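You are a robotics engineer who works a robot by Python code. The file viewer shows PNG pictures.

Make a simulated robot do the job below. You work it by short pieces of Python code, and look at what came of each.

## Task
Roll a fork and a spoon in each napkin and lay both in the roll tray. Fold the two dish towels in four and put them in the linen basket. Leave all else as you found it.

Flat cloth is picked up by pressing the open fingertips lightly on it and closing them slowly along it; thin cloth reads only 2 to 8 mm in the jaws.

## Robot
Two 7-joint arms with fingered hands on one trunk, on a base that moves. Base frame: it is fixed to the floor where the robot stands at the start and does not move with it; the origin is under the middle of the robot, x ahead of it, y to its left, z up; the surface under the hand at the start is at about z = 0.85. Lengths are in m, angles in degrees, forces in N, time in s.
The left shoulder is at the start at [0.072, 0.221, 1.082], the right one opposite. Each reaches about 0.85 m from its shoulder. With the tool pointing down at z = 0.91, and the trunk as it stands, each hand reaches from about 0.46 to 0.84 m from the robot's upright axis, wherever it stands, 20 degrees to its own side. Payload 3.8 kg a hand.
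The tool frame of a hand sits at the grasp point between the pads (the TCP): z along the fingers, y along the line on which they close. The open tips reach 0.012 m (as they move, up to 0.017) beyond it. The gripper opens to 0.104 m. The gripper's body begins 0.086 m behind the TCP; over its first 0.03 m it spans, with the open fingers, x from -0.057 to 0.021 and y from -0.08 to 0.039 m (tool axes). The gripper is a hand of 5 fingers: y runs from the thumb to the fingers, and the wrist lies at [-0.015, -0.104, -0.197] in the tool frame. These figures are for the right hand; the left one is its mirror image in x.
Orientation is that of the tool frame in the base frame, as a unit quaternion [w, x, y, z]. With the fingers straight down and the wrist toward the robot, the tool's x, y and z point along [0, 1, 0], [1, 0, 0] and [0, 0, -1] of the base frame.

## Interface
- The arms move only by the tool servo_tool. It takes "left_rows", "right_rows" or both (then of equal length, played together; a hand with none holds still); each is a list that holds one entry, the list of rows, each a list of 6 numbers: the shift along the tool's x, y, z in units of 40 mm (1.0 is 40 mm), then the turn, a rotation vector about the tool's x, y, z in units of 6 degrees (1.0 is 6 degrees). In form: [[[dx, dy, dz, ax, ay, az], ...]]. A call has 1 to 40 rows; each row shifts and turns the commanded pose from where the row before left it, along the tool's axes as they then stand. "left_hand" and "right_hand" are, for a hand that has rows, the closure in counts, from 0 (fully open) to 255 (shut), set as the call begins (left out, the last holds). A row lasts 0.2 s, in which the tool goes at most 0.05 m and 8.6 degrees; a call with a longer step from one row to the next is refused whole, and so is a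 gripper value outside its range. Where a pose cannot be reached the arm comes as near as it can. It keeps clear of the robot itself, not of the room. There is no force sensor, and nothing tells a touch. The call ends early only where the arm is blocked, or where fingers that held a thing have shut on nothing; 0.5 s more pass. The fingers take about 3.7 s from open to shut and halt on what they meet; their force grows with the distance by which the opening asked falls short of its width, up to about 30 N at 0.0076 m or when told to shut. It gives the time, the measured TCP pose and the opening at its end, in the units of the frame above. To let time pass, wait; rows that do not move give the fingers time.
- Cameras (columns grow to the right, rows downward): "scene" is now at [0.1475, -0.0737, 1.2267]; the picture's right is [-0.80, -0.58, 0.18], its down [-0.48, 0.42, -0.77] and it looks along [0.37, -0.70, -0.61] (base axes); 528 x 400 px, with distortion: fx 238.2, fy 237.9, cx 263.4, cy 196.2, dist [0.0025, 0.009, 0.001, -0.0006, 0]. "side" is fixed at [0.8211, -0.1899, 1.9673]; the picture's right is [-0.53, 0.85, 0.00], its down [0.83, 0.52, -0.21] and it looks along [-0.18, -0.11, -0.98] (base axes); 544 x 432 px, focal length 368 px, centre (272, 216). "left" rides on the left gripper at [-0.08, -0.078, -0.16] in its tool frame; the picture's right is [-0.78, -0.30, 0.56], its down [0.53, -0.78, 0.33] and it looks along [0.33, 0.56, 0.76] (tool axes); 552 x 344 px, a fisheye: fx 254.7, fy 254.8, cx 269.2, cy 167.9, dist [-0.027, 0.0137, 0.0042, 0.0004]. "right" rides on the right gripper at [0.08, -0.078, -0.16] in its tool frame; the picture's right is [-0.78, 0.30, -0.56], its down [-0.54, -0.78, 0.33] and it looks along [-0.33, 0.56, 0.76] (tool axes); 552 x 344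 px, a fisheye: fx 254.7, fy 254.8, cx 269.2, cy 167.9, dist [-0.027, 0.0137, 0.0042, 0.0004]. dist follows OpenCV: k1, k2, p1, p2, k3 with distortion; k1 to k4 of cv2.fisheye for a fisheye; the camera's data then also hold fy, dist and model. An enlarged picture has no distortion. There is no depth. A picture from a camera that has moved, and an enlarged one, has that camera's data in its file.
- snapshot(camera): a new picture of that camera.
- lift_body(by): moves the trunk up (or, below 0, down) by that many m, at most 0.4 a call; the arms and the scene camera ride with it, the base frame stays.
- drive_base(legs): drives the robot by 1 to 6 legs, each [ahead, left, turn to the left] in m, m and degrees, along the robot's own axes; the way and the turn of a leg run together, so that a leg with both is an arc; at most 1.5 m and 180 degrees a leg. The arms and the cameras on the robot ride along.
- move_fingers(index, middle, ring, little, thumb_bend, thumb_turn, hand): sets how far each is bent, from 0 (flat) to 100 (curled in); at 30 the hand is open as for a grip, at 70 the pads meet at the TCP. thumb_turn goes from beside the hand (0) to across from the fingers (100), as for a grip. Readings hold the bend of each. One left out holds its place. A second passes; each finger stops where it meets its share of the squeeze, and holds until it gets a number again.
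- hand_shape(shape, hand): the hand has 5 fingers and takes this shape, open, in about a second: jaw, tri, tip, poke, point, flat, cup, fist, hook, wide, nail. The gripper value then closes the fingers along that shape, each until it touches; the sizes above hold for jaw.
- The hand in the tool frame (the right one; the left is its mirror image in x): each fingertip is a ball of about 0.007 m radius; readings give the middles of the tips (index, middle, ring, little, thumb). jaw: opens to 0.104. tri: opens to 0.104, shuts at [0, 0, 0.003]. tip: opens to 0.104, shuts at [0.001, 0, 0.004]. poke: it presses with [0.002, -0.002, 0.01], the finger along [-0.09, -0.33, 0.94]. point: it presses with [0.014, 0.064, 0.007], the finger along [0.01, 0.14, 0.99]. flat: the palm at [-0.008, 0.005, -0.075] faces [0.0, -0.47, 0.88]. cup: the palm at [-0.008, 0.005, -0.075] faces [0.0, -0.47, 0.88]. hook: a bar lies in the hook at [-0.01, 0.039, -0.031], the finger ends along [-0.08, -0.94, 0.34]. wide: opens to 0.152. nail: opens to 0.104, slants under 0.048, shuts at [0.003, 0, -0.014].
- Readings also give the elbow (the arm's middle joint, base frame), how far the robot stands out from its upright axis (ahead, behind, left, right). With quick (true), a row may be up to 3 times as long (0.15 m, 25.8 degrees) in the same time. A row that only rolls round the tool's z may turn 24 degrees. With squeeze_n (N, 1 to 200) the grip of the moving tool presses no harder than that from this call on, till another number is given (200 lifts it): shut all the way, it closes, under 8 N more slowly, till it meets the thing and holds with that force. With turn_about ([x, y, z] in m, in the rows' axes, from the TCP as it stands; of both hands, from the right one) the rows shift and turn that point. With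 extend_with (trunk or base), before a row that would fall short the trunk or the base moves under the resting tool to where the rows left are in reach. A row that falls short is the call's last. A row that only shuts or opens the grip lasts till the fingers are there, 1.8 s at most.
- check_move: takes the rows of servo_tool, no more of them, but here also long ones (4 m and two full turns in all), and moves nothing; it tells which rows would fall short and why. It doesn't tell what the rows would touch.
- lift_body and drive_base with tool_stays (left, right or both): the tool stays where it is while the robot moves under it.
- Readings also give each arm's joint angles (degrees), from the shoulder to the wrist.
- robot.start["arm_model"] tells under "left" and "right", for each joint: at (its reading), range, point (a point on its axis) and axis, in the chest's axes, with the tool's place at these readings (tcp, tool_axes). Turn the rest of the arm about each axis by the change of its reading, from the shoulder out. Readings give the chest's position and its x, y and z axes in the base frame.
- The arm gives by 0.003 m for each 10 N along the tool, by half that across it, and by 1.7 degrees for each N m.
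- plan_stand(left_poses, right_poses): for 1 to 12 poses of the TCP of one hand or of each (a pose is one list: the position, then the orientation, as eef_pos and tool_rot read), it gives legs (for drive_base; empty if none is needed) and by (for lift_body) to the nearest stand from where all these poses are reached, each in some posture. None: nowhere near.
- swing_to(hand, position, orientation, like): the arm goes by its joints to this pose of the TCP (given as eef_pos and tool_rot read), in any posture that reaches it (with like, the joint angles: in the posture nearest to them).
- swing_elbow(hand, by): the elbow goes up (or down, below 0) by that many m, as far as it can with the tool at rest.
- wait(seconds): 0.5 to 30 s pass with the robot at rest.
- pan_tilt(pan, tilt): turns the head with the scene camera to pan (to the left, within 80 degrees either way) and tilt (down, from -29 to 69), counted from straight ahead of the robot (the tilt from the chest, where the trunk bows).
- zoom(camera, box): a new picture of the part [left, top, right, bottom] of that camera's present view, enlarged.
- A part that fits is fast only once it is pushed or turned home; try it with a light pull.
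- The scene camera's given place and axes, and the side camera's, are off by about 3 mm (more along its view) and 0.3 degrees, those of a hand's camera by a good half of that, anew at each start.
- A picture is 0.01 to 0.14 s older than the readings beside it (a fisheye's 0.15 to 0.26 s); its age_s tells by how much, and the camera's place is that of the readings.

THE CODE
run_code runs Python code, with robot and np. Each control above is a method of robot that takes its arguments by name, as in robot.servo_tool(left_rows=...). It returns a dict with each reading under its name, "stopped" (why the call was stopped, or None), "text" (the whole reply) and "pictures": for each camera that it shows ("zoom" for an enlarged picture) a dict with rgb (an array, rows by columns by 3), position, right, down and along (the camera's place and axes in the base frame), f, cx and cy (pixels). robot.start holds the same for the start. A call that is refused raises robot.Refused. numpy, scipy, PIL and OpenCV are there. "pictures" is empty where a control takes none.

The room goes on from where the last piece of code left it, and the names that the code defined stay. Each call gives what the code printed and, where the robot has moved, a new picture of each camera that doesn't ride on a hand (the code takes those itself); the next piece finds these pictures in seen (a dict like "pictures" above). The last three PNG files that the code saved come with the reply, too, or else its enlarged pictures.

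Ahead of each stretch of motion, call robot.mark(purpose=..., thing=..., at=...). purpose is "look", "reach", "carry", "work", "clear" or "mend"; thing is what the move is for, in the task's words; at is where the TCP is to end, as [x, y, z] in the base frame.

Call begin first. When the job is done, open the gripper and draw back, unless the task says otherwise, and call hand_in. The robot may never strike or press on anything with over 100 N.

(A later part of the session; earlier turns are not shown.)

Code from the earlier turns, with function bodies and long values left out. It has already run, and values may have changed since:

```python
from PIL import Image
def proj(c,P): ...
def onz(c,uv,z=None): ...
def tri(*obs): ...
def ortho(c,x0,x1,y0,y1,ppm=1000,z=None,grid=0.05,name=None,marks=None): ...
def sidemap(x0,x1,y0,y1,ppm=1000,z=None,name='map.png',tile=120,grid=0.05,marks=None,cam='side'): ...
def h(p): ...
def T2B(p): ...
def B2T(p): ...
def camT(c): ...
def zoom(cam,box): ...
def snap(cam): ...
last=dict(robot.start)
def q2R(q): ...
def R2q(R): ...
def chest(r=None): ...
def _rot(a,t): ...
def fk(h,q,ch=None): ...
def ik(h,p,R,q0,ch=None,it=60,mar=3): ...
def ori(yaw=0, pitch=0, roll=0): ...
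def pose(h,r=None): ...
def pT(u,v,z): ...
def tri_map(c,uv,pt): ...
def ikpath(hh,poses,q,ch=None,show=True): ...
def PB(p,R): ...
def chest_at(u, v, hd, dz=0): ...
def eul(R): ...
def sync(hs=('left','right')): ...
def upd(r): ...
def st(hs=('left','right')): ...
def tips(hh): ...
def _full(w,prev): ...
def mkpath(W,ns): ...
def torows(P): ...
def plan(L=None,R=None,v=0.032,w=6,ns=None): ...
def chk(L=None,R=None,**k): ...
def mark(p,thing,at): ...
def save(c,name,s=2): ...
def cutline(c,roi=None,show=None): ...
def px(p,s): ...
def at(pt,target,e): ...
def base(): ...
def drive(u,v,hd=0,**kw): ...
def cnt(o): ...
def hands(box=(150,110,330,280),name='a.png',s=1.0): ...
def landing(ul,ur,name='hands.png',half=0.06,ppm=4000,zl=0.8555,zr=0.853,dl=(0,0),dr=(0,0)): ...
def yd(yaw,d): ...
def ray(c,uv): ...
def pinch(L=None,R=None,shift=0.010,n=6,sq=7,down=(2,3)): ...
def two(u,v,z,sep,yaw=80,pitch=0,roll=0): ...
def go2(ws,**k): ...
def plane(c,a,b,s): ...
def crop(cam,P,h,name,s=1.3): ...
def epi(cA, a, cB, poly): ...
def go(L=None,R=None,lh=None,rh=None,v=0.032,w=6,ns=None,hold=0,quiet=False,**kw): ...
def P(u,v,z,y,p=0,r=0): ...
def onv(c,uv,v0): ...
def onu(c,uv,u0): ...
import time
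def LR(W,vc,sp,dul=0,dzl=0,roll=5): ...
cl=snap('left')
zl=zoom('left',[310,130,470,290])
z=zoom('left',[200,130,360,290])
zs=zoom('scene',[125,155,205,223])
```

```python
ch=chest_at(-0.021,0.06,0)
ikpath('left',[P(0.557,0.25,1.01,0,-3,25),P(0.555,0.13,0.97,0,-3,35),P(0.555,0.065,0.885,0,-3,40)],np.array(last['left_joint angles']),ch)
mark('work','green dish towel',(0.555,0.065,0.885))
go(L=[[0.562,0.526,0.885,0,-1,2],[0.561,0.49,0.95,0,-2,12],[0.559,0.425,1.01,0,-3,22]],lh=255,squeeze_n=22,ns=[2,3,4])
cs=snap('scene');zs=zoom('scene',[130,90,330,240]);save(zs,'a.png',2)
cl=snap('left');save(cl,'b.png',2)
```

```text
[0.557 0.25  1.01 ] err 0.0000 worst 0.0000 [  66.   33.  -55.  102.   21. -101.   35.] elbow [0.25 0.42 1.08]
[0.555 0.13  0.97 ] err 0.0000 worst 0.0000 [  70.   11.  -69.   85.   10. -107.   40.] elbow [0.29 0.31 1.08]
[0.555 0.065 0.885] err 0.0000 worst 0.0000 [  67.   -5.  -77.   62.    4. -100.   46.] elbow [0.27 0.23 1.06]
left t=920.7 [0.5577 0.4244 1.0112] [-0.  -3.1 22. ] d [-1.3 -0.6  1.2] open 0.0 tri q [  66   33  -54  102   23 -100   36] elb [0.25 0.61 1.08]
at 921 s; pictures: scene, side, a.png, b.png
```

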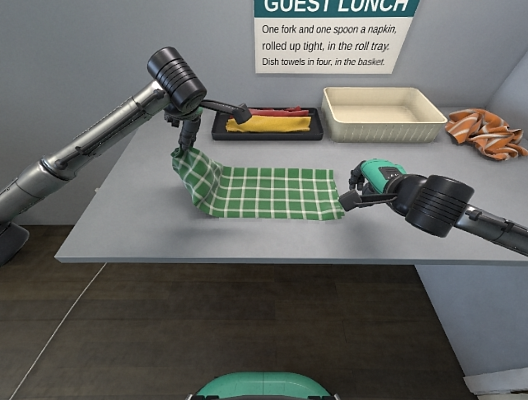

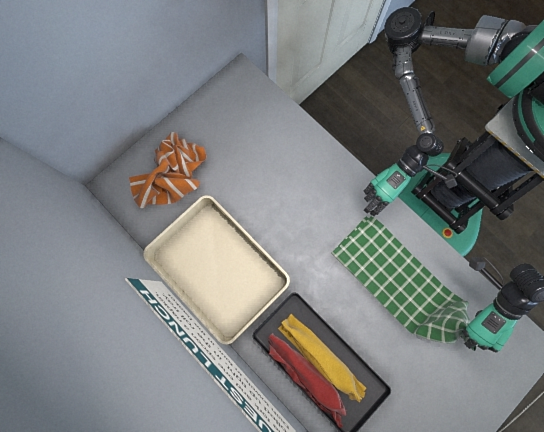

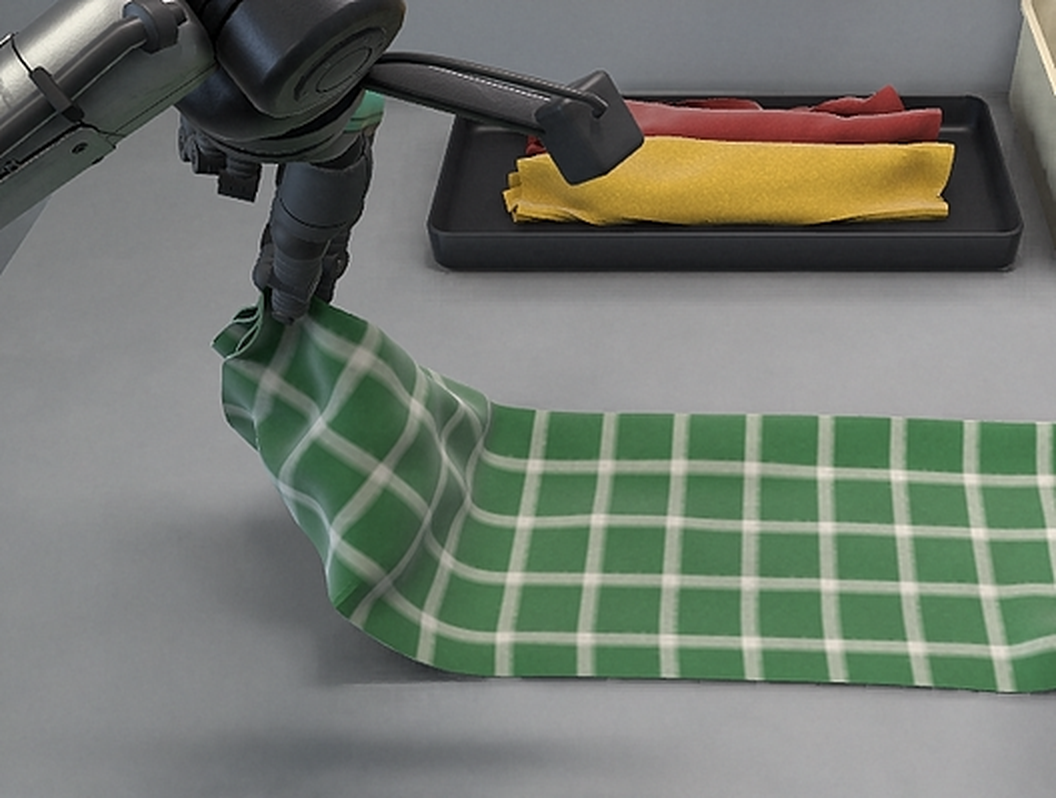

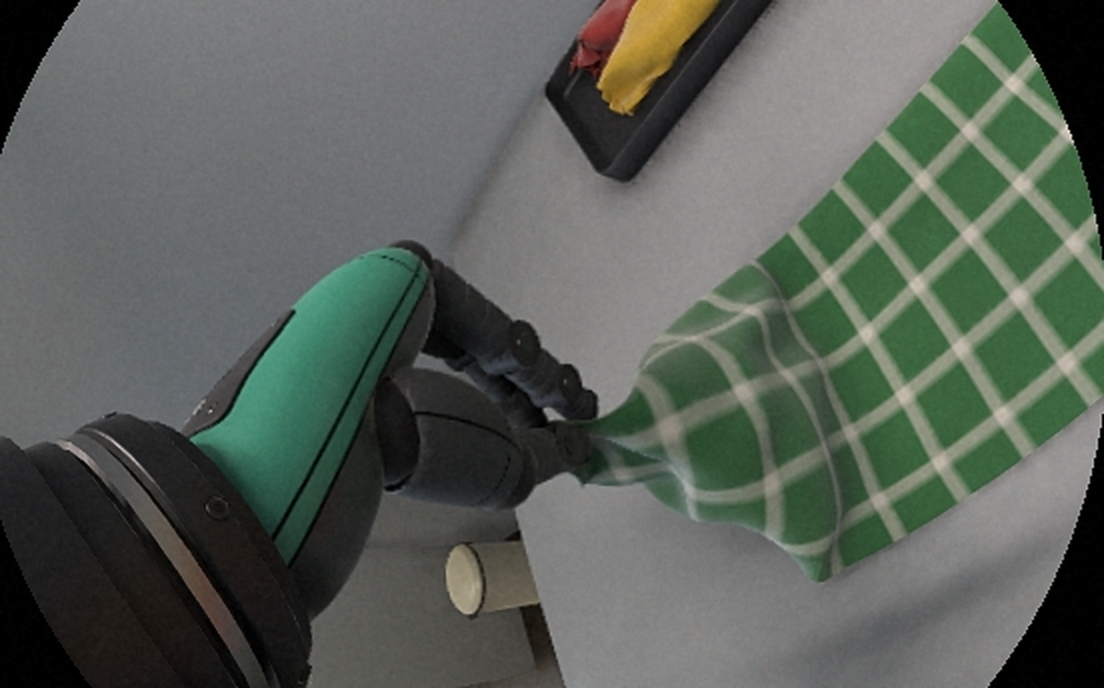

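```python
drive(-0.021,0.06,0)
go(L=[[0.556,0.15,0.985,0,-3,33],[0.555,0.085,0.925,0,-3,40]],R=[[0.50,-0.20,0.96,0,-10,0],[0.54,-0.245,0.975,0,-5,0]],ns=[4,4])
cs=snap('scene');zs=zoom('scene',[110,100,330,260]);save(zs,'a.png',2)
sidemap(0.40,0.72,-0.05,0.40,2400,0.862,'b.png')
cl=snap('left');save(cl,'c.png',2)
```

```text
base [-0.02   0.059 -0.1  ]
left t=923.1 [0.5579 0.2366 1.0109] [-0.5 -3.1 22.1] d [0. 0. 0.] open 0.0 tri q [ 66  33 -54 102  23 -99  36] elb [0.25 0.42 1.08]
right t=923.1 [ 0.4571 -0.1477  0.9396] [ -0.2 -18.4   0.1] d [0. 0. 0.] open 0.0235 tri q [ 35  68 -46 134  16 -66  68] elb [ 0.1  -0.42  1.09]
left t=925.3 [0.5546 0.0859 0.9259] [-0.  -2.8 39.8] d [-0.4  0.9  0.9] open 0.0 tri q [  70    1  -75   71    7 -104   43] elb [0.28 0.26 1.07]
right t=925.3 [ 0.5404 -0.2429  0.9757] [ 0.2 -5.   0.3] d [0.4 2.1 0.7] open 0.0235 tri q [ 51  64 -41 107  51 -66  36] elb [ 0.13 -0.41  1.1 ]
at 925 s; pictures: scene, side, a.png, b.png, c.png
```

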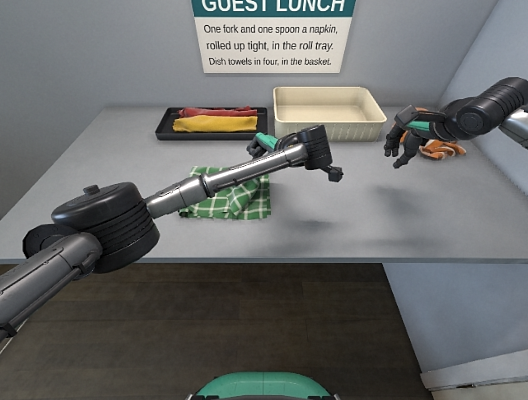

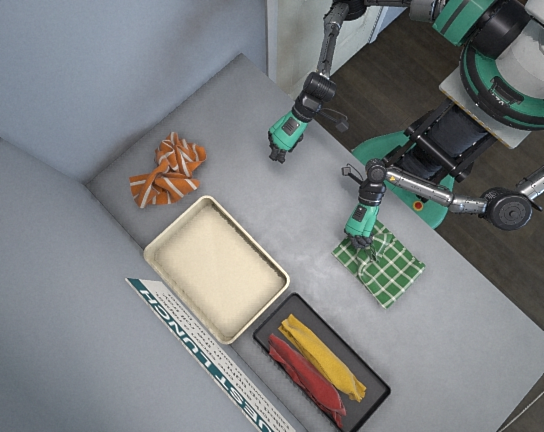

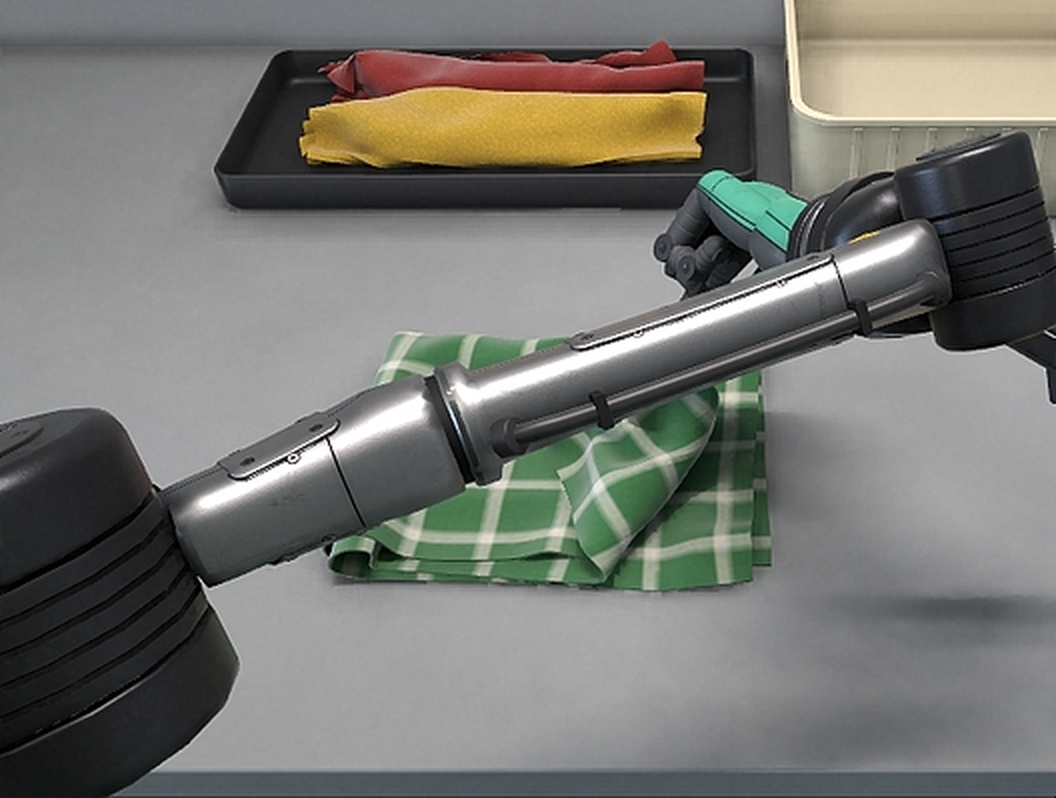

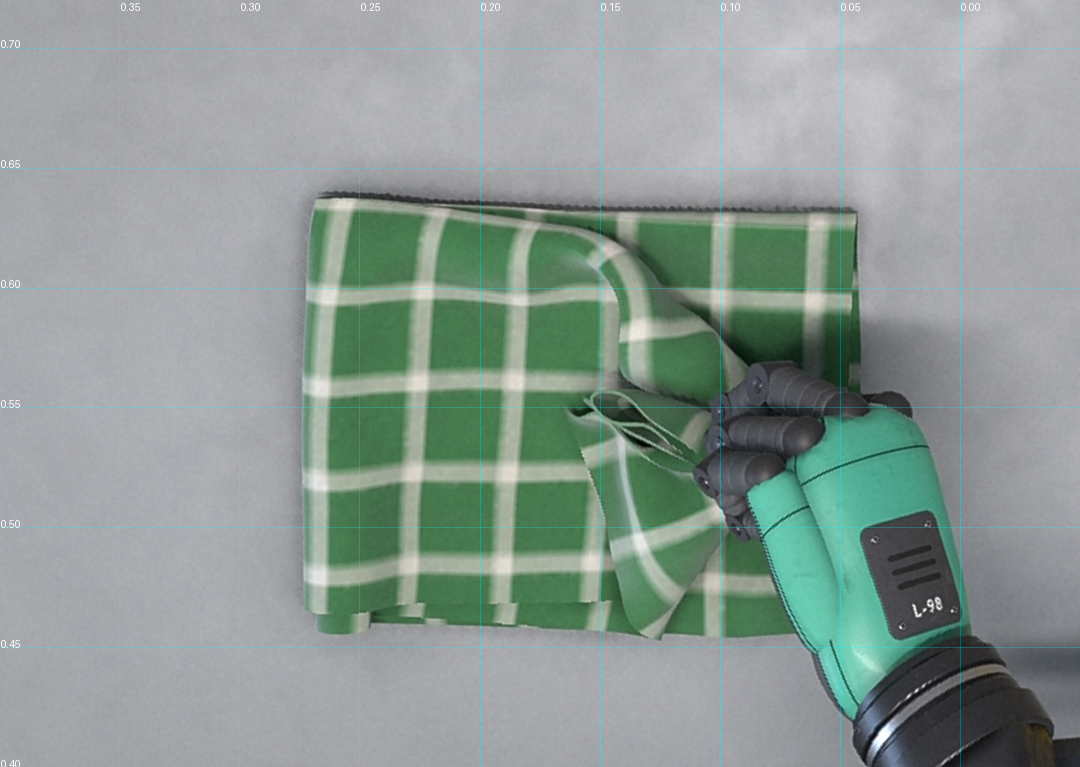

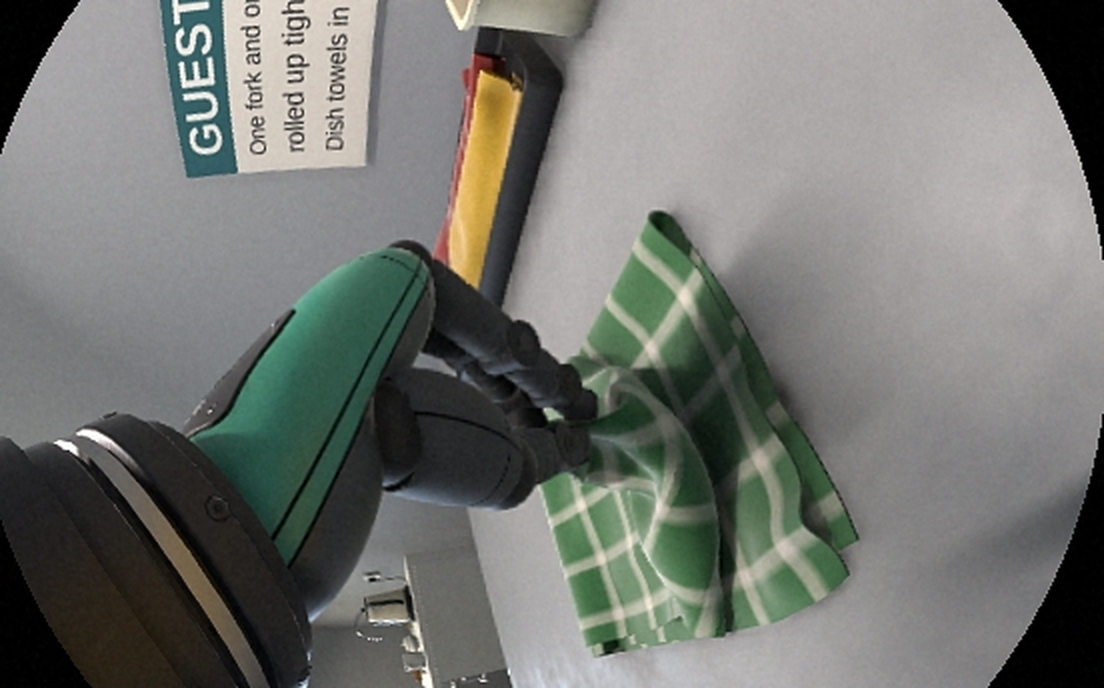

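```python
ch=chest_at(0.05,0.16,0)
ql=np.array([43,51,-42,95,41,-62,33.]);qr=np.array(last['right_joint angles'])
print('L');ikpath('left',[P(0.56,0.5,0.95,-30),P(0.61,0.295,0.92,-90),P(0.61,0.295,0.865,-90),P(0.61,0.295,1.135,-90),P(0.61,0.14,1.0,-90),P(0.61,0.04,0.88,-90)],ql,ch)
print('R');ikpath('right',[P(0.5,0.1,0.96,45),P(0.493,0.295,0.92,90),P(0.493,0.295,0.862,90),P(0.493,0.295,1.135,90),P(0.493,0.14,1.0,90),P(0.493,0.04,0.88,90)],qr,ch);
print('swapped')
print('L');ikpath('left',[P(0.56,0.5,0.95,-30),P(0.493,0.295,0.92,-90),P(0.493,0.295,1.135,-90),P(0.493,0.14,1.0,-90),P(0.493,0.04,0.88,-90)],ql,ch)
print('R');ikpath('right',[P(0.5,0.1,0.96,45),P(0.61,0.295,0.862,90),P(0.61,0.295,1.135,90),P(0.61,0.14,1.0,90),P(0.61,0.04,0.88,90)],qr,ch);
```

```text
L
[0.56 0.5  0.95] err 0.0000 worst 0.0000 [ 39.  74. -33. 103.  83. -59. -10.] elbow [0.16 0.66 1.12]
[0.61  0.295 0.92 ] err 0.0001 worst 0.0001 [ 64.  31. -47.  69.  89. -85. -64.] elbow [0.32 0.51 1.07]
[0.61  0.295 0.865] err 0.0001 worst 0.0001 [ 60.  29. -49.  65.  87. -80. -69.] elbow [0.31 0.51 1.05]
[0.61  0.295 1.135] err 0.0000 worst 0.0000 [  86.   27.  -43.   64.   94. -102.  -52.] elbow [0.36 0.5  1.17]
[0.61 0.14 1.  ] err 0.0000 worst 0.0000 [ 75.  13. -52.  65.  84. -84. -48.] elbow [0.36 0.43 1.11]
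[0.61 0.04 0.88] err 0.0001 worst 0.0001 [ 71.  -5. -58.  42.  79. -69. -56.] elbow [0.36 0.33 1.09]
R
[0.5  0.1  0.96] err 0.0000 worst 0.0000 [ 55.  45. -53. 120.  58. -73.  17.] elbow [ 0.27 -0.25  1.06]
[0.493 0.295 0.92 ] err 0.0000 worst 0.0000 [ 65.  11. -65.  85.  74. -71. -27.] elbow [ 0.34 -0.09  1.05]
[0.493 0.295 0.862] err 0.0001 worst 0.0001 [ 60.  11. -67.  82.  72. -65. -31.] elbow [ 0.33 -0.09  1.03]
[0.493 0.295 1.135] err 0.0000 worst 0.0000 [ 86.   4. -53.  81.  85. -88. -18.] elbow [ 0.38 -0.06  1.16]
[0.493 0.14  1.   ] err 0.0000 worst 0.0000 [ 63.  33. -50. 103.  87. -83. -31.] elbow [ 0.31 -0.2   1.07]
[0.493 0.04  0.88 ] err 0.0000 worst 0.0000 [ 47.  47. -48. 102.  89. -74. -51.] elbow [ 0.24 -0.26  1.04]
swapped
L
[0.56 0.5  0.95] err 0.0000 worst 0.0000 [ 39.  74. -33. 103.  83. -59. -10.] elbow [0.16 0.66 1.12]
[0.493 0.295 0.92 ] err 0.0000 worst 0.0000 [ 49.  49. -44. 104.  91. -79. -49.] elbow [0.25 0.59 1.06]
[0.493 0.295 1.135] err 0.0000 worst 0.0000 [ 74.  43. -38. 100. 103. -99. -33.] elbow [0.31 0.57 1.13]
[0.493 0.14  1.   ] err 0.0000 worst 0.0000 [ 66.  27. -53. 100.  84. -82. -28.] elbow [0.33 0.49 1.07]
[0.493 0.04  0.88 ] err 0.0000 worst 0.0000 [ 60.  12. -65.  85.  71. -68. -31.] elbow [0.33 0.42 1.03]
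R
[0.5  0.1  0.96] err 0.0000 worst 0.0000 [ 55.  45. -53. 120.  58. -73.  17.] elbow [ 0.27 -0.25  1.06]
[0.61  0.295 0.862] err 0.0002 worst 0.0002 [ 72.  -8. -61.  35.  82. -66. -59.] elbow [0.35 0.01 1.09]
[0.61  0.295 1.135] err 0.0001 worst 0.0002 [ 98. -10. -53.  34.  88. -87. -46.] elbow [0.37 0.02 1.22]
[0.61 0.14 1.  ] err 0.0000 worst 0.0000 [ 75.  19. -52.  68.  88. -85. -50.] elbow [ 0.36 -0.13  1.11]
[0.61 0.04 0.88] err 0.0000 worst 0.0000 [ 62.  29. -51.  67.  89. -80. -66.] elbow [ 0.32 -0.18  1.06]
at 925 s; pictures: none, as the robot has not moved
```

```python
mark('mend','green dish towel',(0.562,0.53,0.873))
go(L=[[0.556,0.13,1.0,0,-3,34],[0.556,0.18,1.05,0,-3,26]],ns=[3,3],quiet=True)
drive(-0.021,0.16,0)
go(L=[[0.559,0.37,1.055,0,-2,16],[0.561,0.465,0.985,0,-2,8],[0.562,0.515,0.92,0,-1,3],[0.562,0.53,0.874,0,-1,0]],ns=[3,4,3,3])
zs=zoom('scene',[80,110,330,260]);save(zs,'a.png',2)
sidemap(0.40,0.72,-0.0,0.62,1800,0.860,'b.png')
```

```text
base [-0.019  0.16  -0.5  ]
left t=929.5 [0.5552 0.2804 1.0503] [ 0.1 -3.1 25.9] d [0. 0. 0.] open 0.0 tri q [  73   22  -57   96   19 -108   36] elb [0.28 0.47 1.1 ]
right t=929.5 [ 0.5396 -0.1433  0.9751] [ 0.2 -5.1  0.2] d [0. 0. 0.] open 0.0235 tri q [ 50  64 -41 107  51 -66  36] elb [ 0.13 -0.31  1.1 ]
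left t=932.5 [0.5618 0.5307 0.8742] [ 0.  -0.8  0.1] d [-0.2  0.7  0.2] open 0.0 tri q [ 37  54 -29  89  48 -60  18] elb [0.13 0.61 1.05]
at 933 s; pictures: scene, side, a.png, b.png
```

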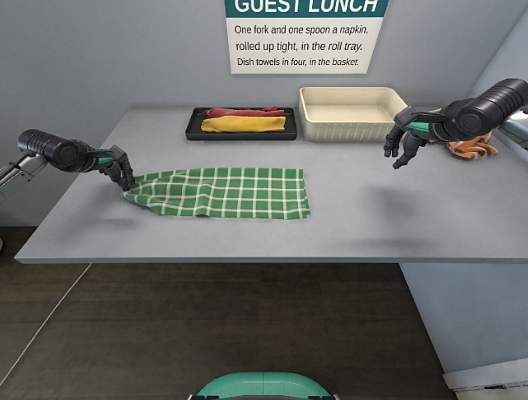

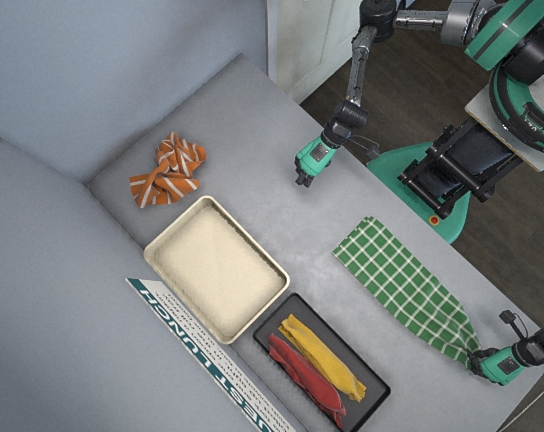

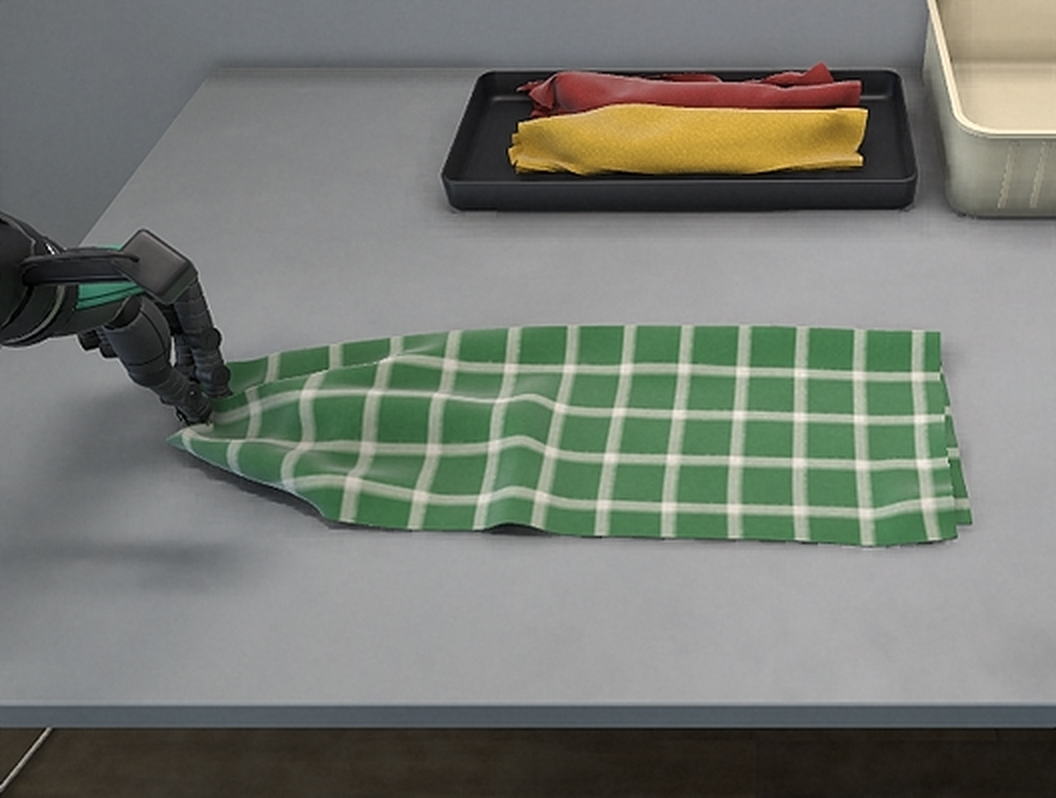

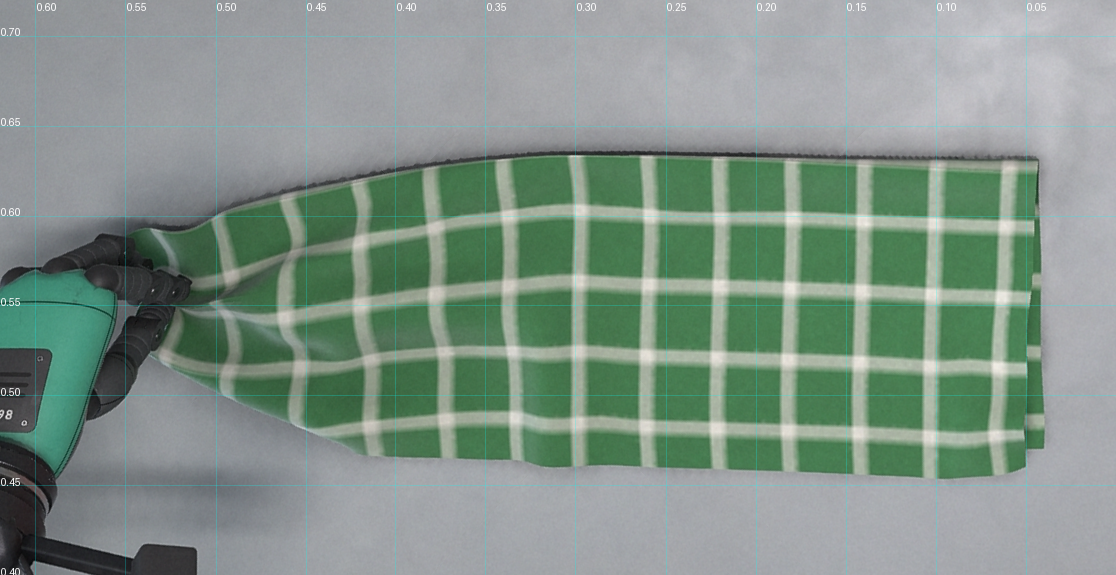

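```python
mark('clear','green dish towel',(0.55,0.48,0.95))
go(L=[[0.562,0.53,0.874]],lh=cnt(0.037),ns=[5],quiet=True)
go(L=[[0.56,0.525,0.905,-5,-1,0],[0.545,0.45,0.95,-35,-1,0]],R=[[0.51,-0.09,0.97,18,-3,0],[0.46,0.0,0.96,42,-1,0]],rh=cnt(0.037),ns=[3,4],quiet=True)
mark('reach','green dish towel',(0.61,0.298,0.865))
drive(0.05,0.16,0)
chk(L=[[0.611,0.33,0.93,-80,-0.8,0],[0.611,0.298,0.90,-90,-0.8,0],[0.611,0.298,0.865]],R=[[0.50,0.22,0.93,80,-1,0],[0.493,0.298,0.90,90,-1,0],[0.493,0.298,0.862]])
sidemap(0.40,0.72,-0.0,0.62,1800,0.860,'b.png')
zs=zoom('scene',[70,130,320,280]);save(zs,'a.png',2)
```

```text
base [0.046 0.163 0.4  ]
left t=938.4 [0.6125 0.4566 0.9487] [-34.5  -0.9  -0.1] d [0. 0. 0.] open 0.0376 tri q [ 45  53 -29  92  72 -70 -16] elb [0.22 0.61 1.07]
right t=938.4 [0.5316 0.0052 0.9598] [42.7 -1.1 -0. ] d [0. 0. 0.] open 0.0374 tri q [ 50  58 -45 117  69 -66   5] elb [ 0.22 -0.3   1.09]
rows 13
every row is in reach
left fingertips at the last pose, as now bent (base frame): [[0.648, 0.126, 0.862], [0.665, 0.121, 0.862], [0.688, 0.15, 0.921], [0.7, 0.148, 0.928], [0.669, 0.175, 0.862]]
right fingertips at the last pose, as now bent (base frame): [[0.546, 0.204, 0.859], [0.563, 0.199, 0.859], [0.571, 0.163, 0.919], [0.582, 0.159, 0.925], [0.542, 0.151, 0.86]]
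at 938 s; pictures: scene, side, b.png, a.png
```

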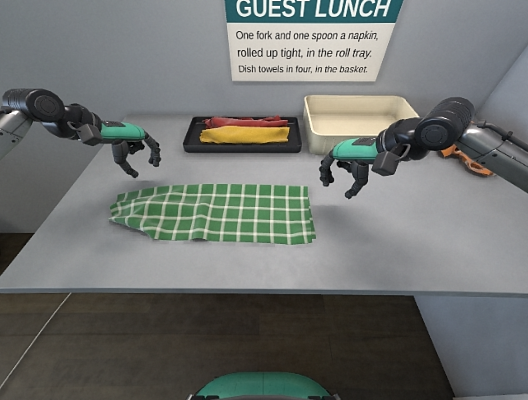

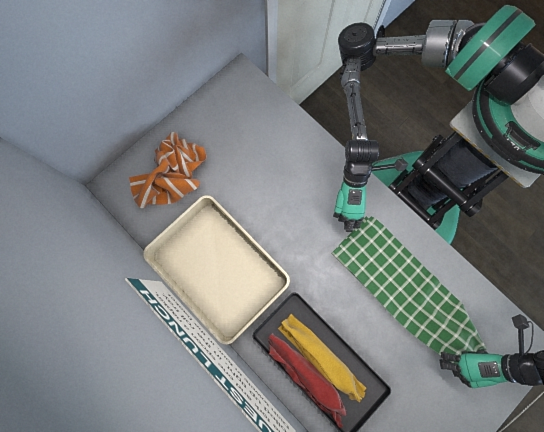

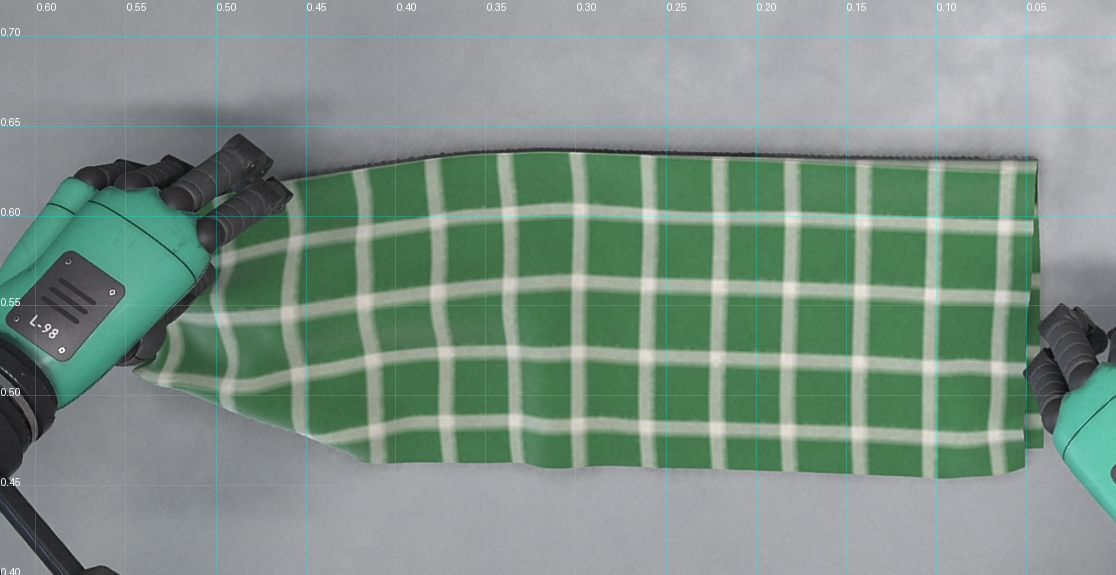

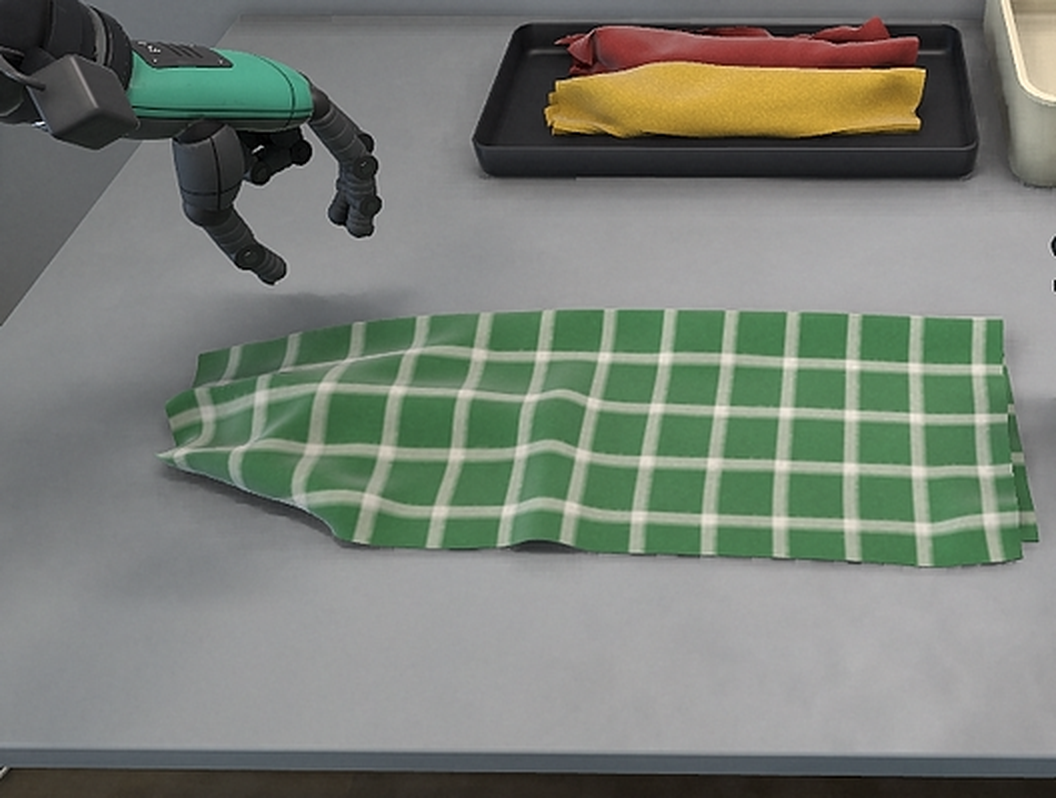

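```python
go(L=[[0.616,0.345,0.93,-76,-0.8,0],[0.611,0.300,0.895,-90,-0.8,0]],R=[[0.482,0.215,0.935,78,-1,0],[0.492,0.302,0.895,90,-1,0]])
landing(1,1,'a.png',zl=0.8585,zr=0.856)
cd=zoom('side',[340,200,500,340]);save(cd,'b.png',1.8)
```

```text
left t=941.1 [0.6093 0.3    0.8953] [-90.   -0.7   0.2] d [-1.7 -0.   0.3] open 0.0376 tri q [ 59  28 -41  67  83 -86 -67] elb [0.31 0.5  1.05]
right t=941.1 [0.4907 0.3024 0.8959] [90.2 -0.9 -0. ] d [-1.3  0.4  0.9] open 0.0376 tri q [ 61  10 -64  84  71 -69 -29] elb [ 0.33 -0.08  1.04]
at 941 s; pictures: scene, side, a.png, b.png
```

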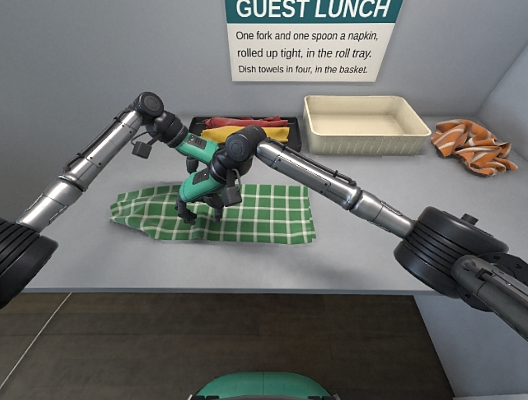

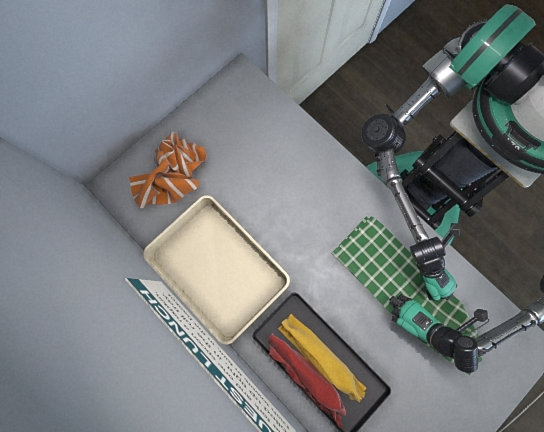

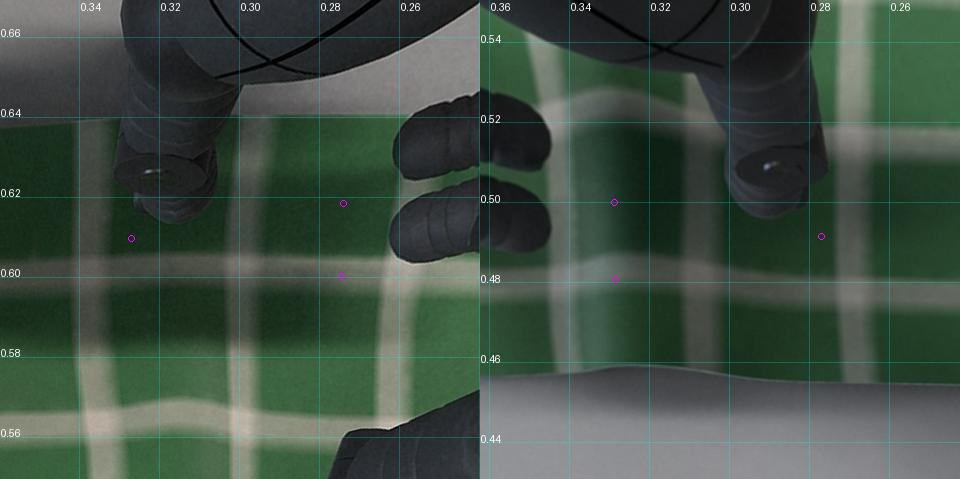

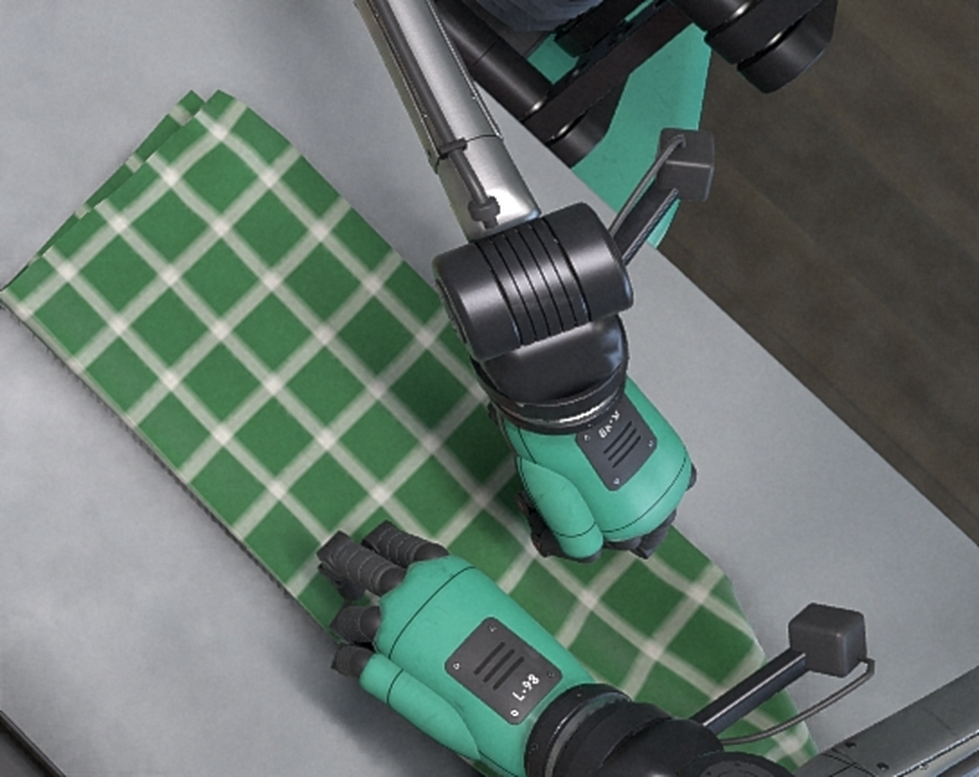

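```python
pinch(L=[0.613,0.300,0.8648,-90,-0.8,0],R=[0.492,0.307,0.8625,90,-1.0,0],shift=0.0,n=6)
hands((170,130,350,290),'a.png')
zs=zoom('scene',[70,130,320,280]);save(zs,'b.png',2)
```

```text
left t=942.5 [0.6112 0.2998 0.8675] [-90.   -0.7   0.3] d [-1.8 -0.2  2.7] open 0.0378 tri q [ 58  26 -42  63  82 -84 -71] elb [0.31 0.5  1.04]
right t=942.5 [0.4911 0.3071 0.8662] [90.1 -1.  -0.2] d [-0.9  0.1  3.7] open 0.0378 tri q [ 60   9 -66  81  71 -65 -31] elb [ 0.33 -0.08  1.03]
left t=946.4 [0.6108 0.2994 0.8685] [-90.   -0.6   0.4] d [-2.2 -0.6  3.7] open 0.0 tri q [ 58  26 -42  64  82 -84 -70] elb [0.31 0.5  1.04]
right t=946.4 [0.491  0.3071 0.8671] [90.1 -1.  -0.2] d [-1.   0.1  4.6] open 0.0 tri q [ 60   9 -66  81  71 -65 -31] elb [ 0.33 -0.08  1.03]
at 946 s; pictures: scene, side, a.png, b.png
```

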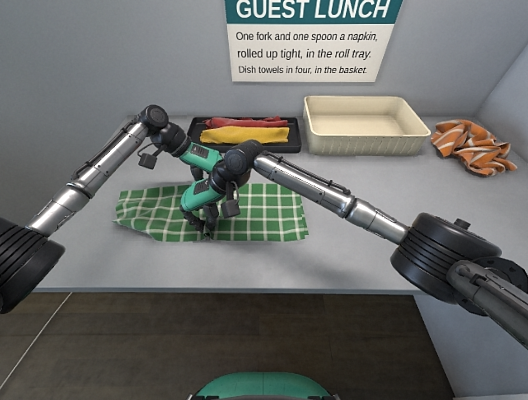

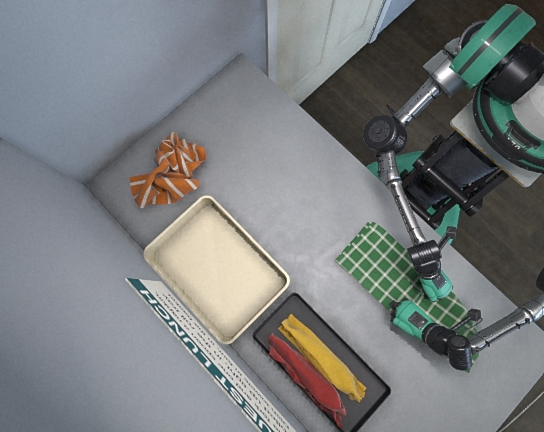

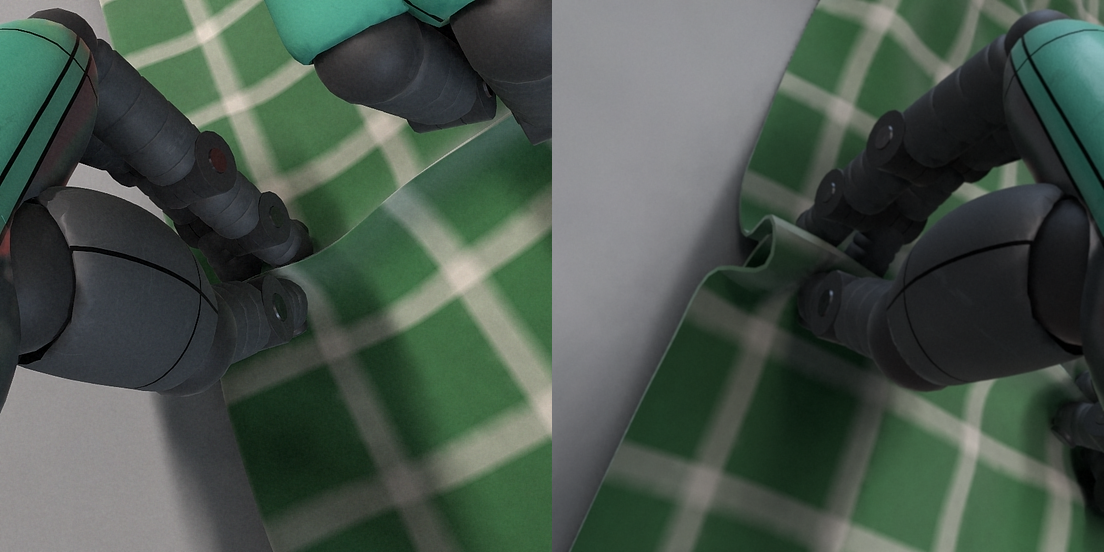

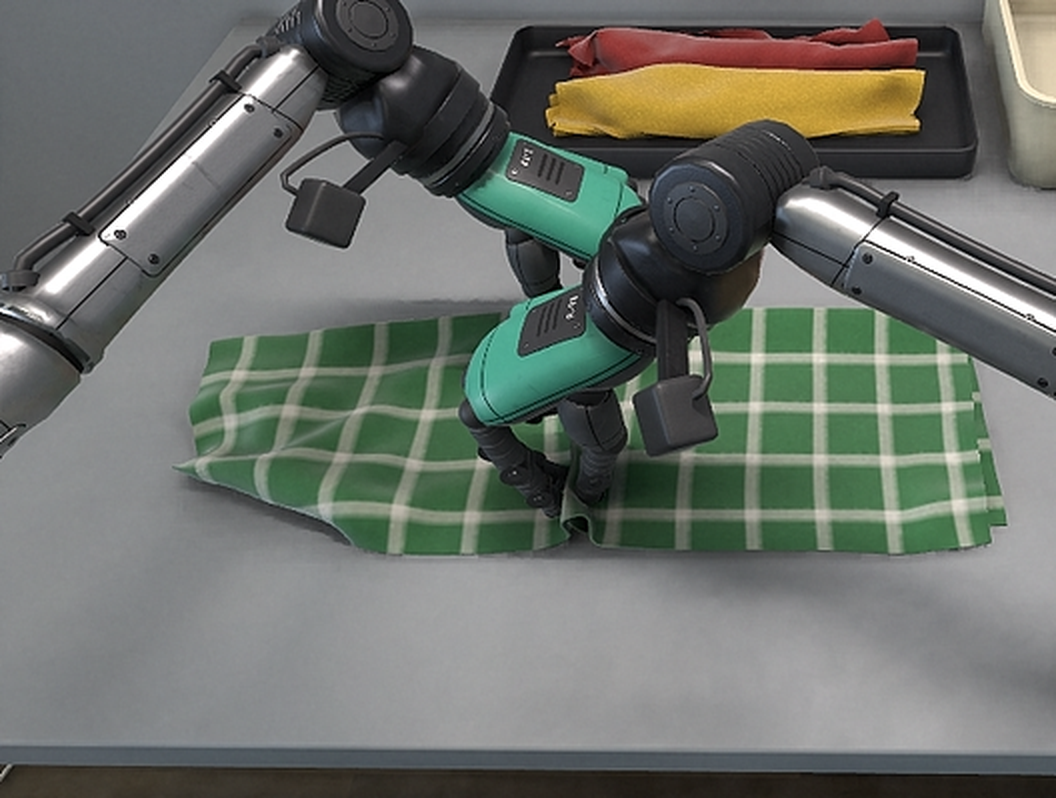

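```python
mark('work','green dish towel',(0.613,0.30,1.14))
go(L=[[0.613,0.300,0.885],[0.613,0.300,1.02],[0.613,0.300,1.14]],R=[[0.492,0.307,0.882],[0.492,0.307,1.017],[0.492,0.307,1.137]],lh=255,rh=255,squeeze_n=22,ns=[2,5,5],hold=3)
time.sleep(1)
zs=zoom('scene',[110,80,300,260]);save(zs,'a.png',2)
cl=snap('left');cr=snap('right');Image.fromarray(np.hstack([cl['rgb'],cr['rgb']])).save('b.png')
cd=zoom('side',[350,230,530,380]);save(cd,'c.png',1.8)
```

```text
left t=949.5 [0.6099 0.3004 1.1404] [-90.2  -0.7   0.1] d [-3.1  0.4  0.4] open 0.0 tri q [  84   24  -36   63   89 -106  -53] elb [0.36 0.49 1.16]
right t=949.5 [0.4914 0.3066 1.1385] [89.8 -0.8 -0.1] d [-0.6 -0.4  1.5] open 0.0 tri q [ 85   3 -52  80  84 -88 -18] elb [ 0.38 -0.05  1.16]
at 951 s; pictures: scene, side, a.png, b.png, c.png
```

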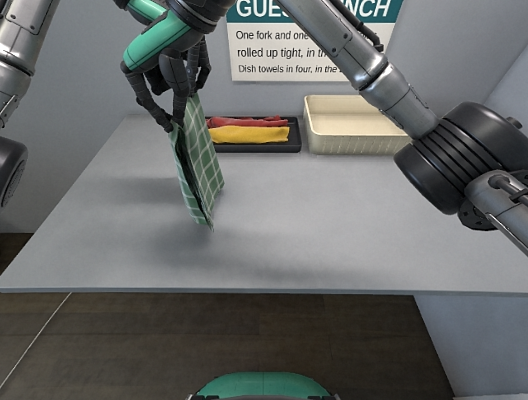

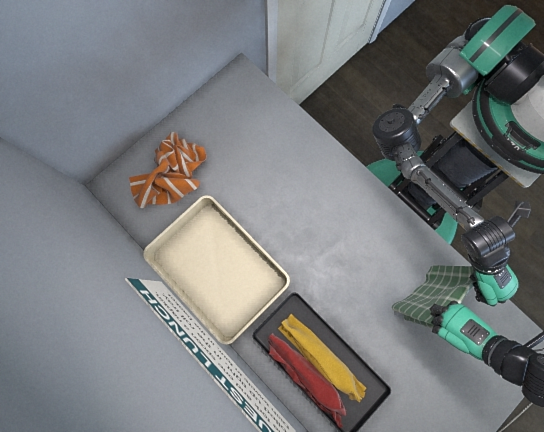

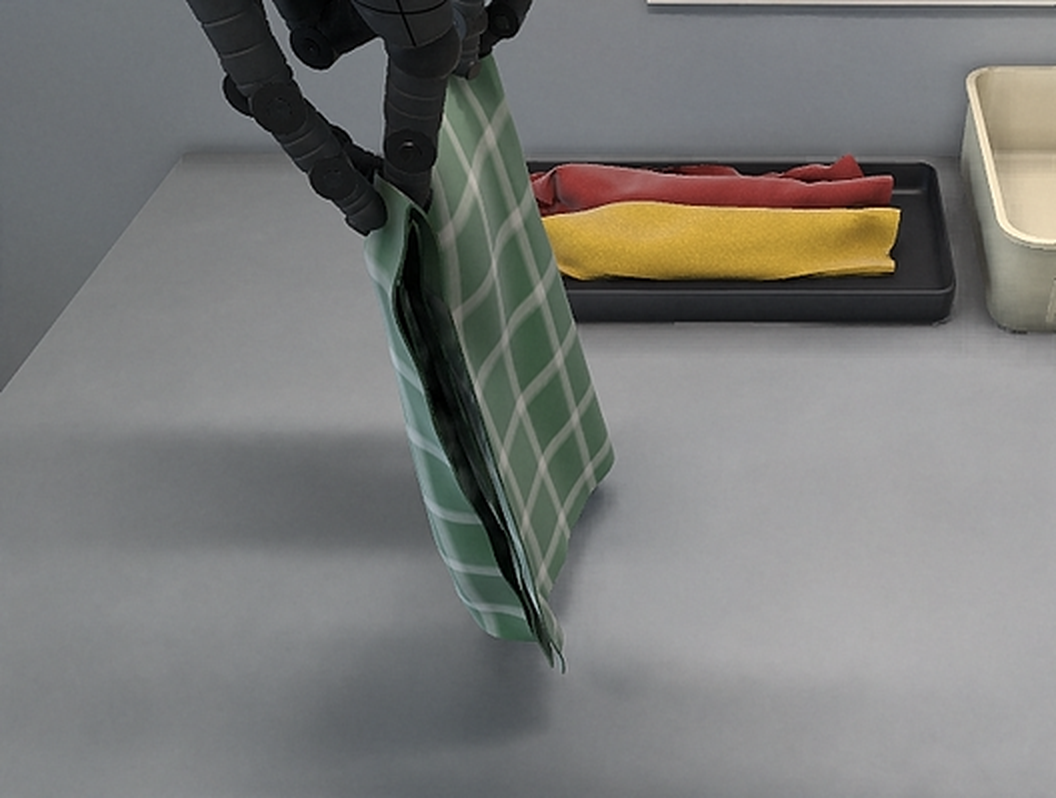

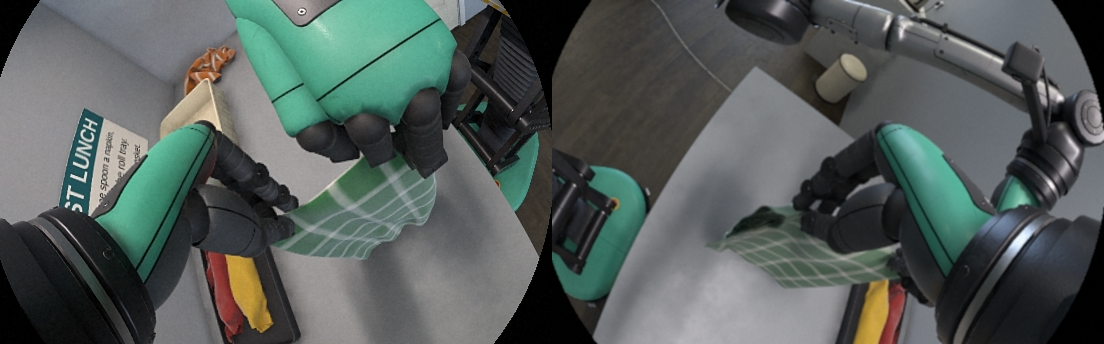

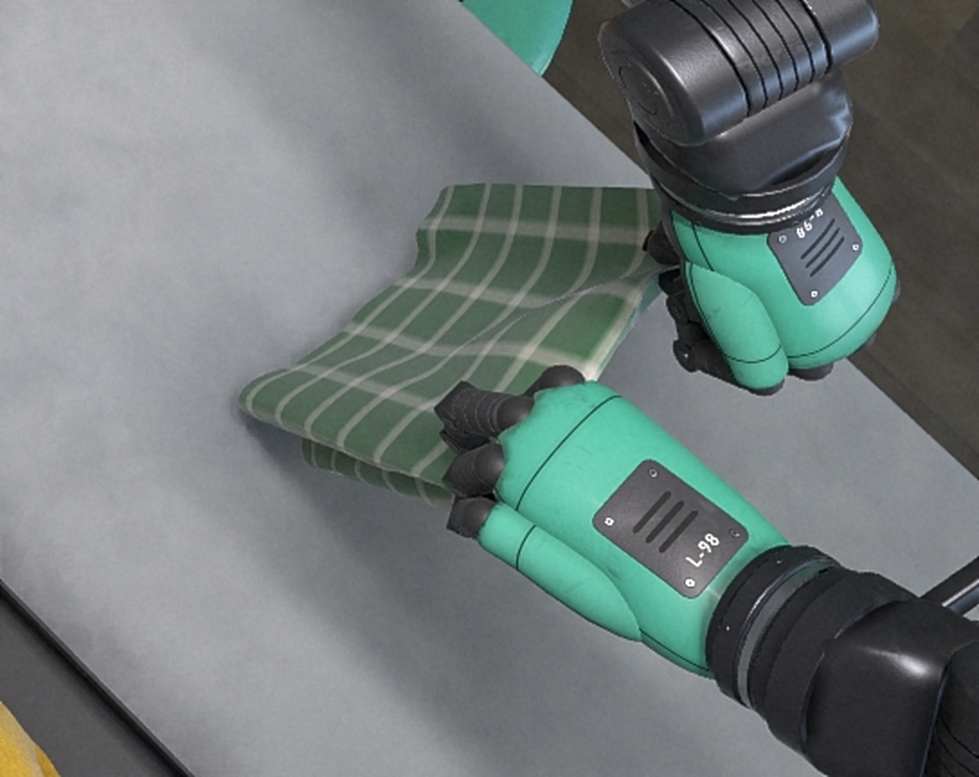

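```python
zs=zoom('scene',[170,170,240,240]);save(zs,'a.png',2)
zr=zoom('right',[140,180,270,290]);save(zr,'b.png',2)
zl=zoom('left',[270,150,450,290]);save(zl,'c.png',1.6)
```

```text
at 951 s; pictures: a.png, b.png, c.png
```

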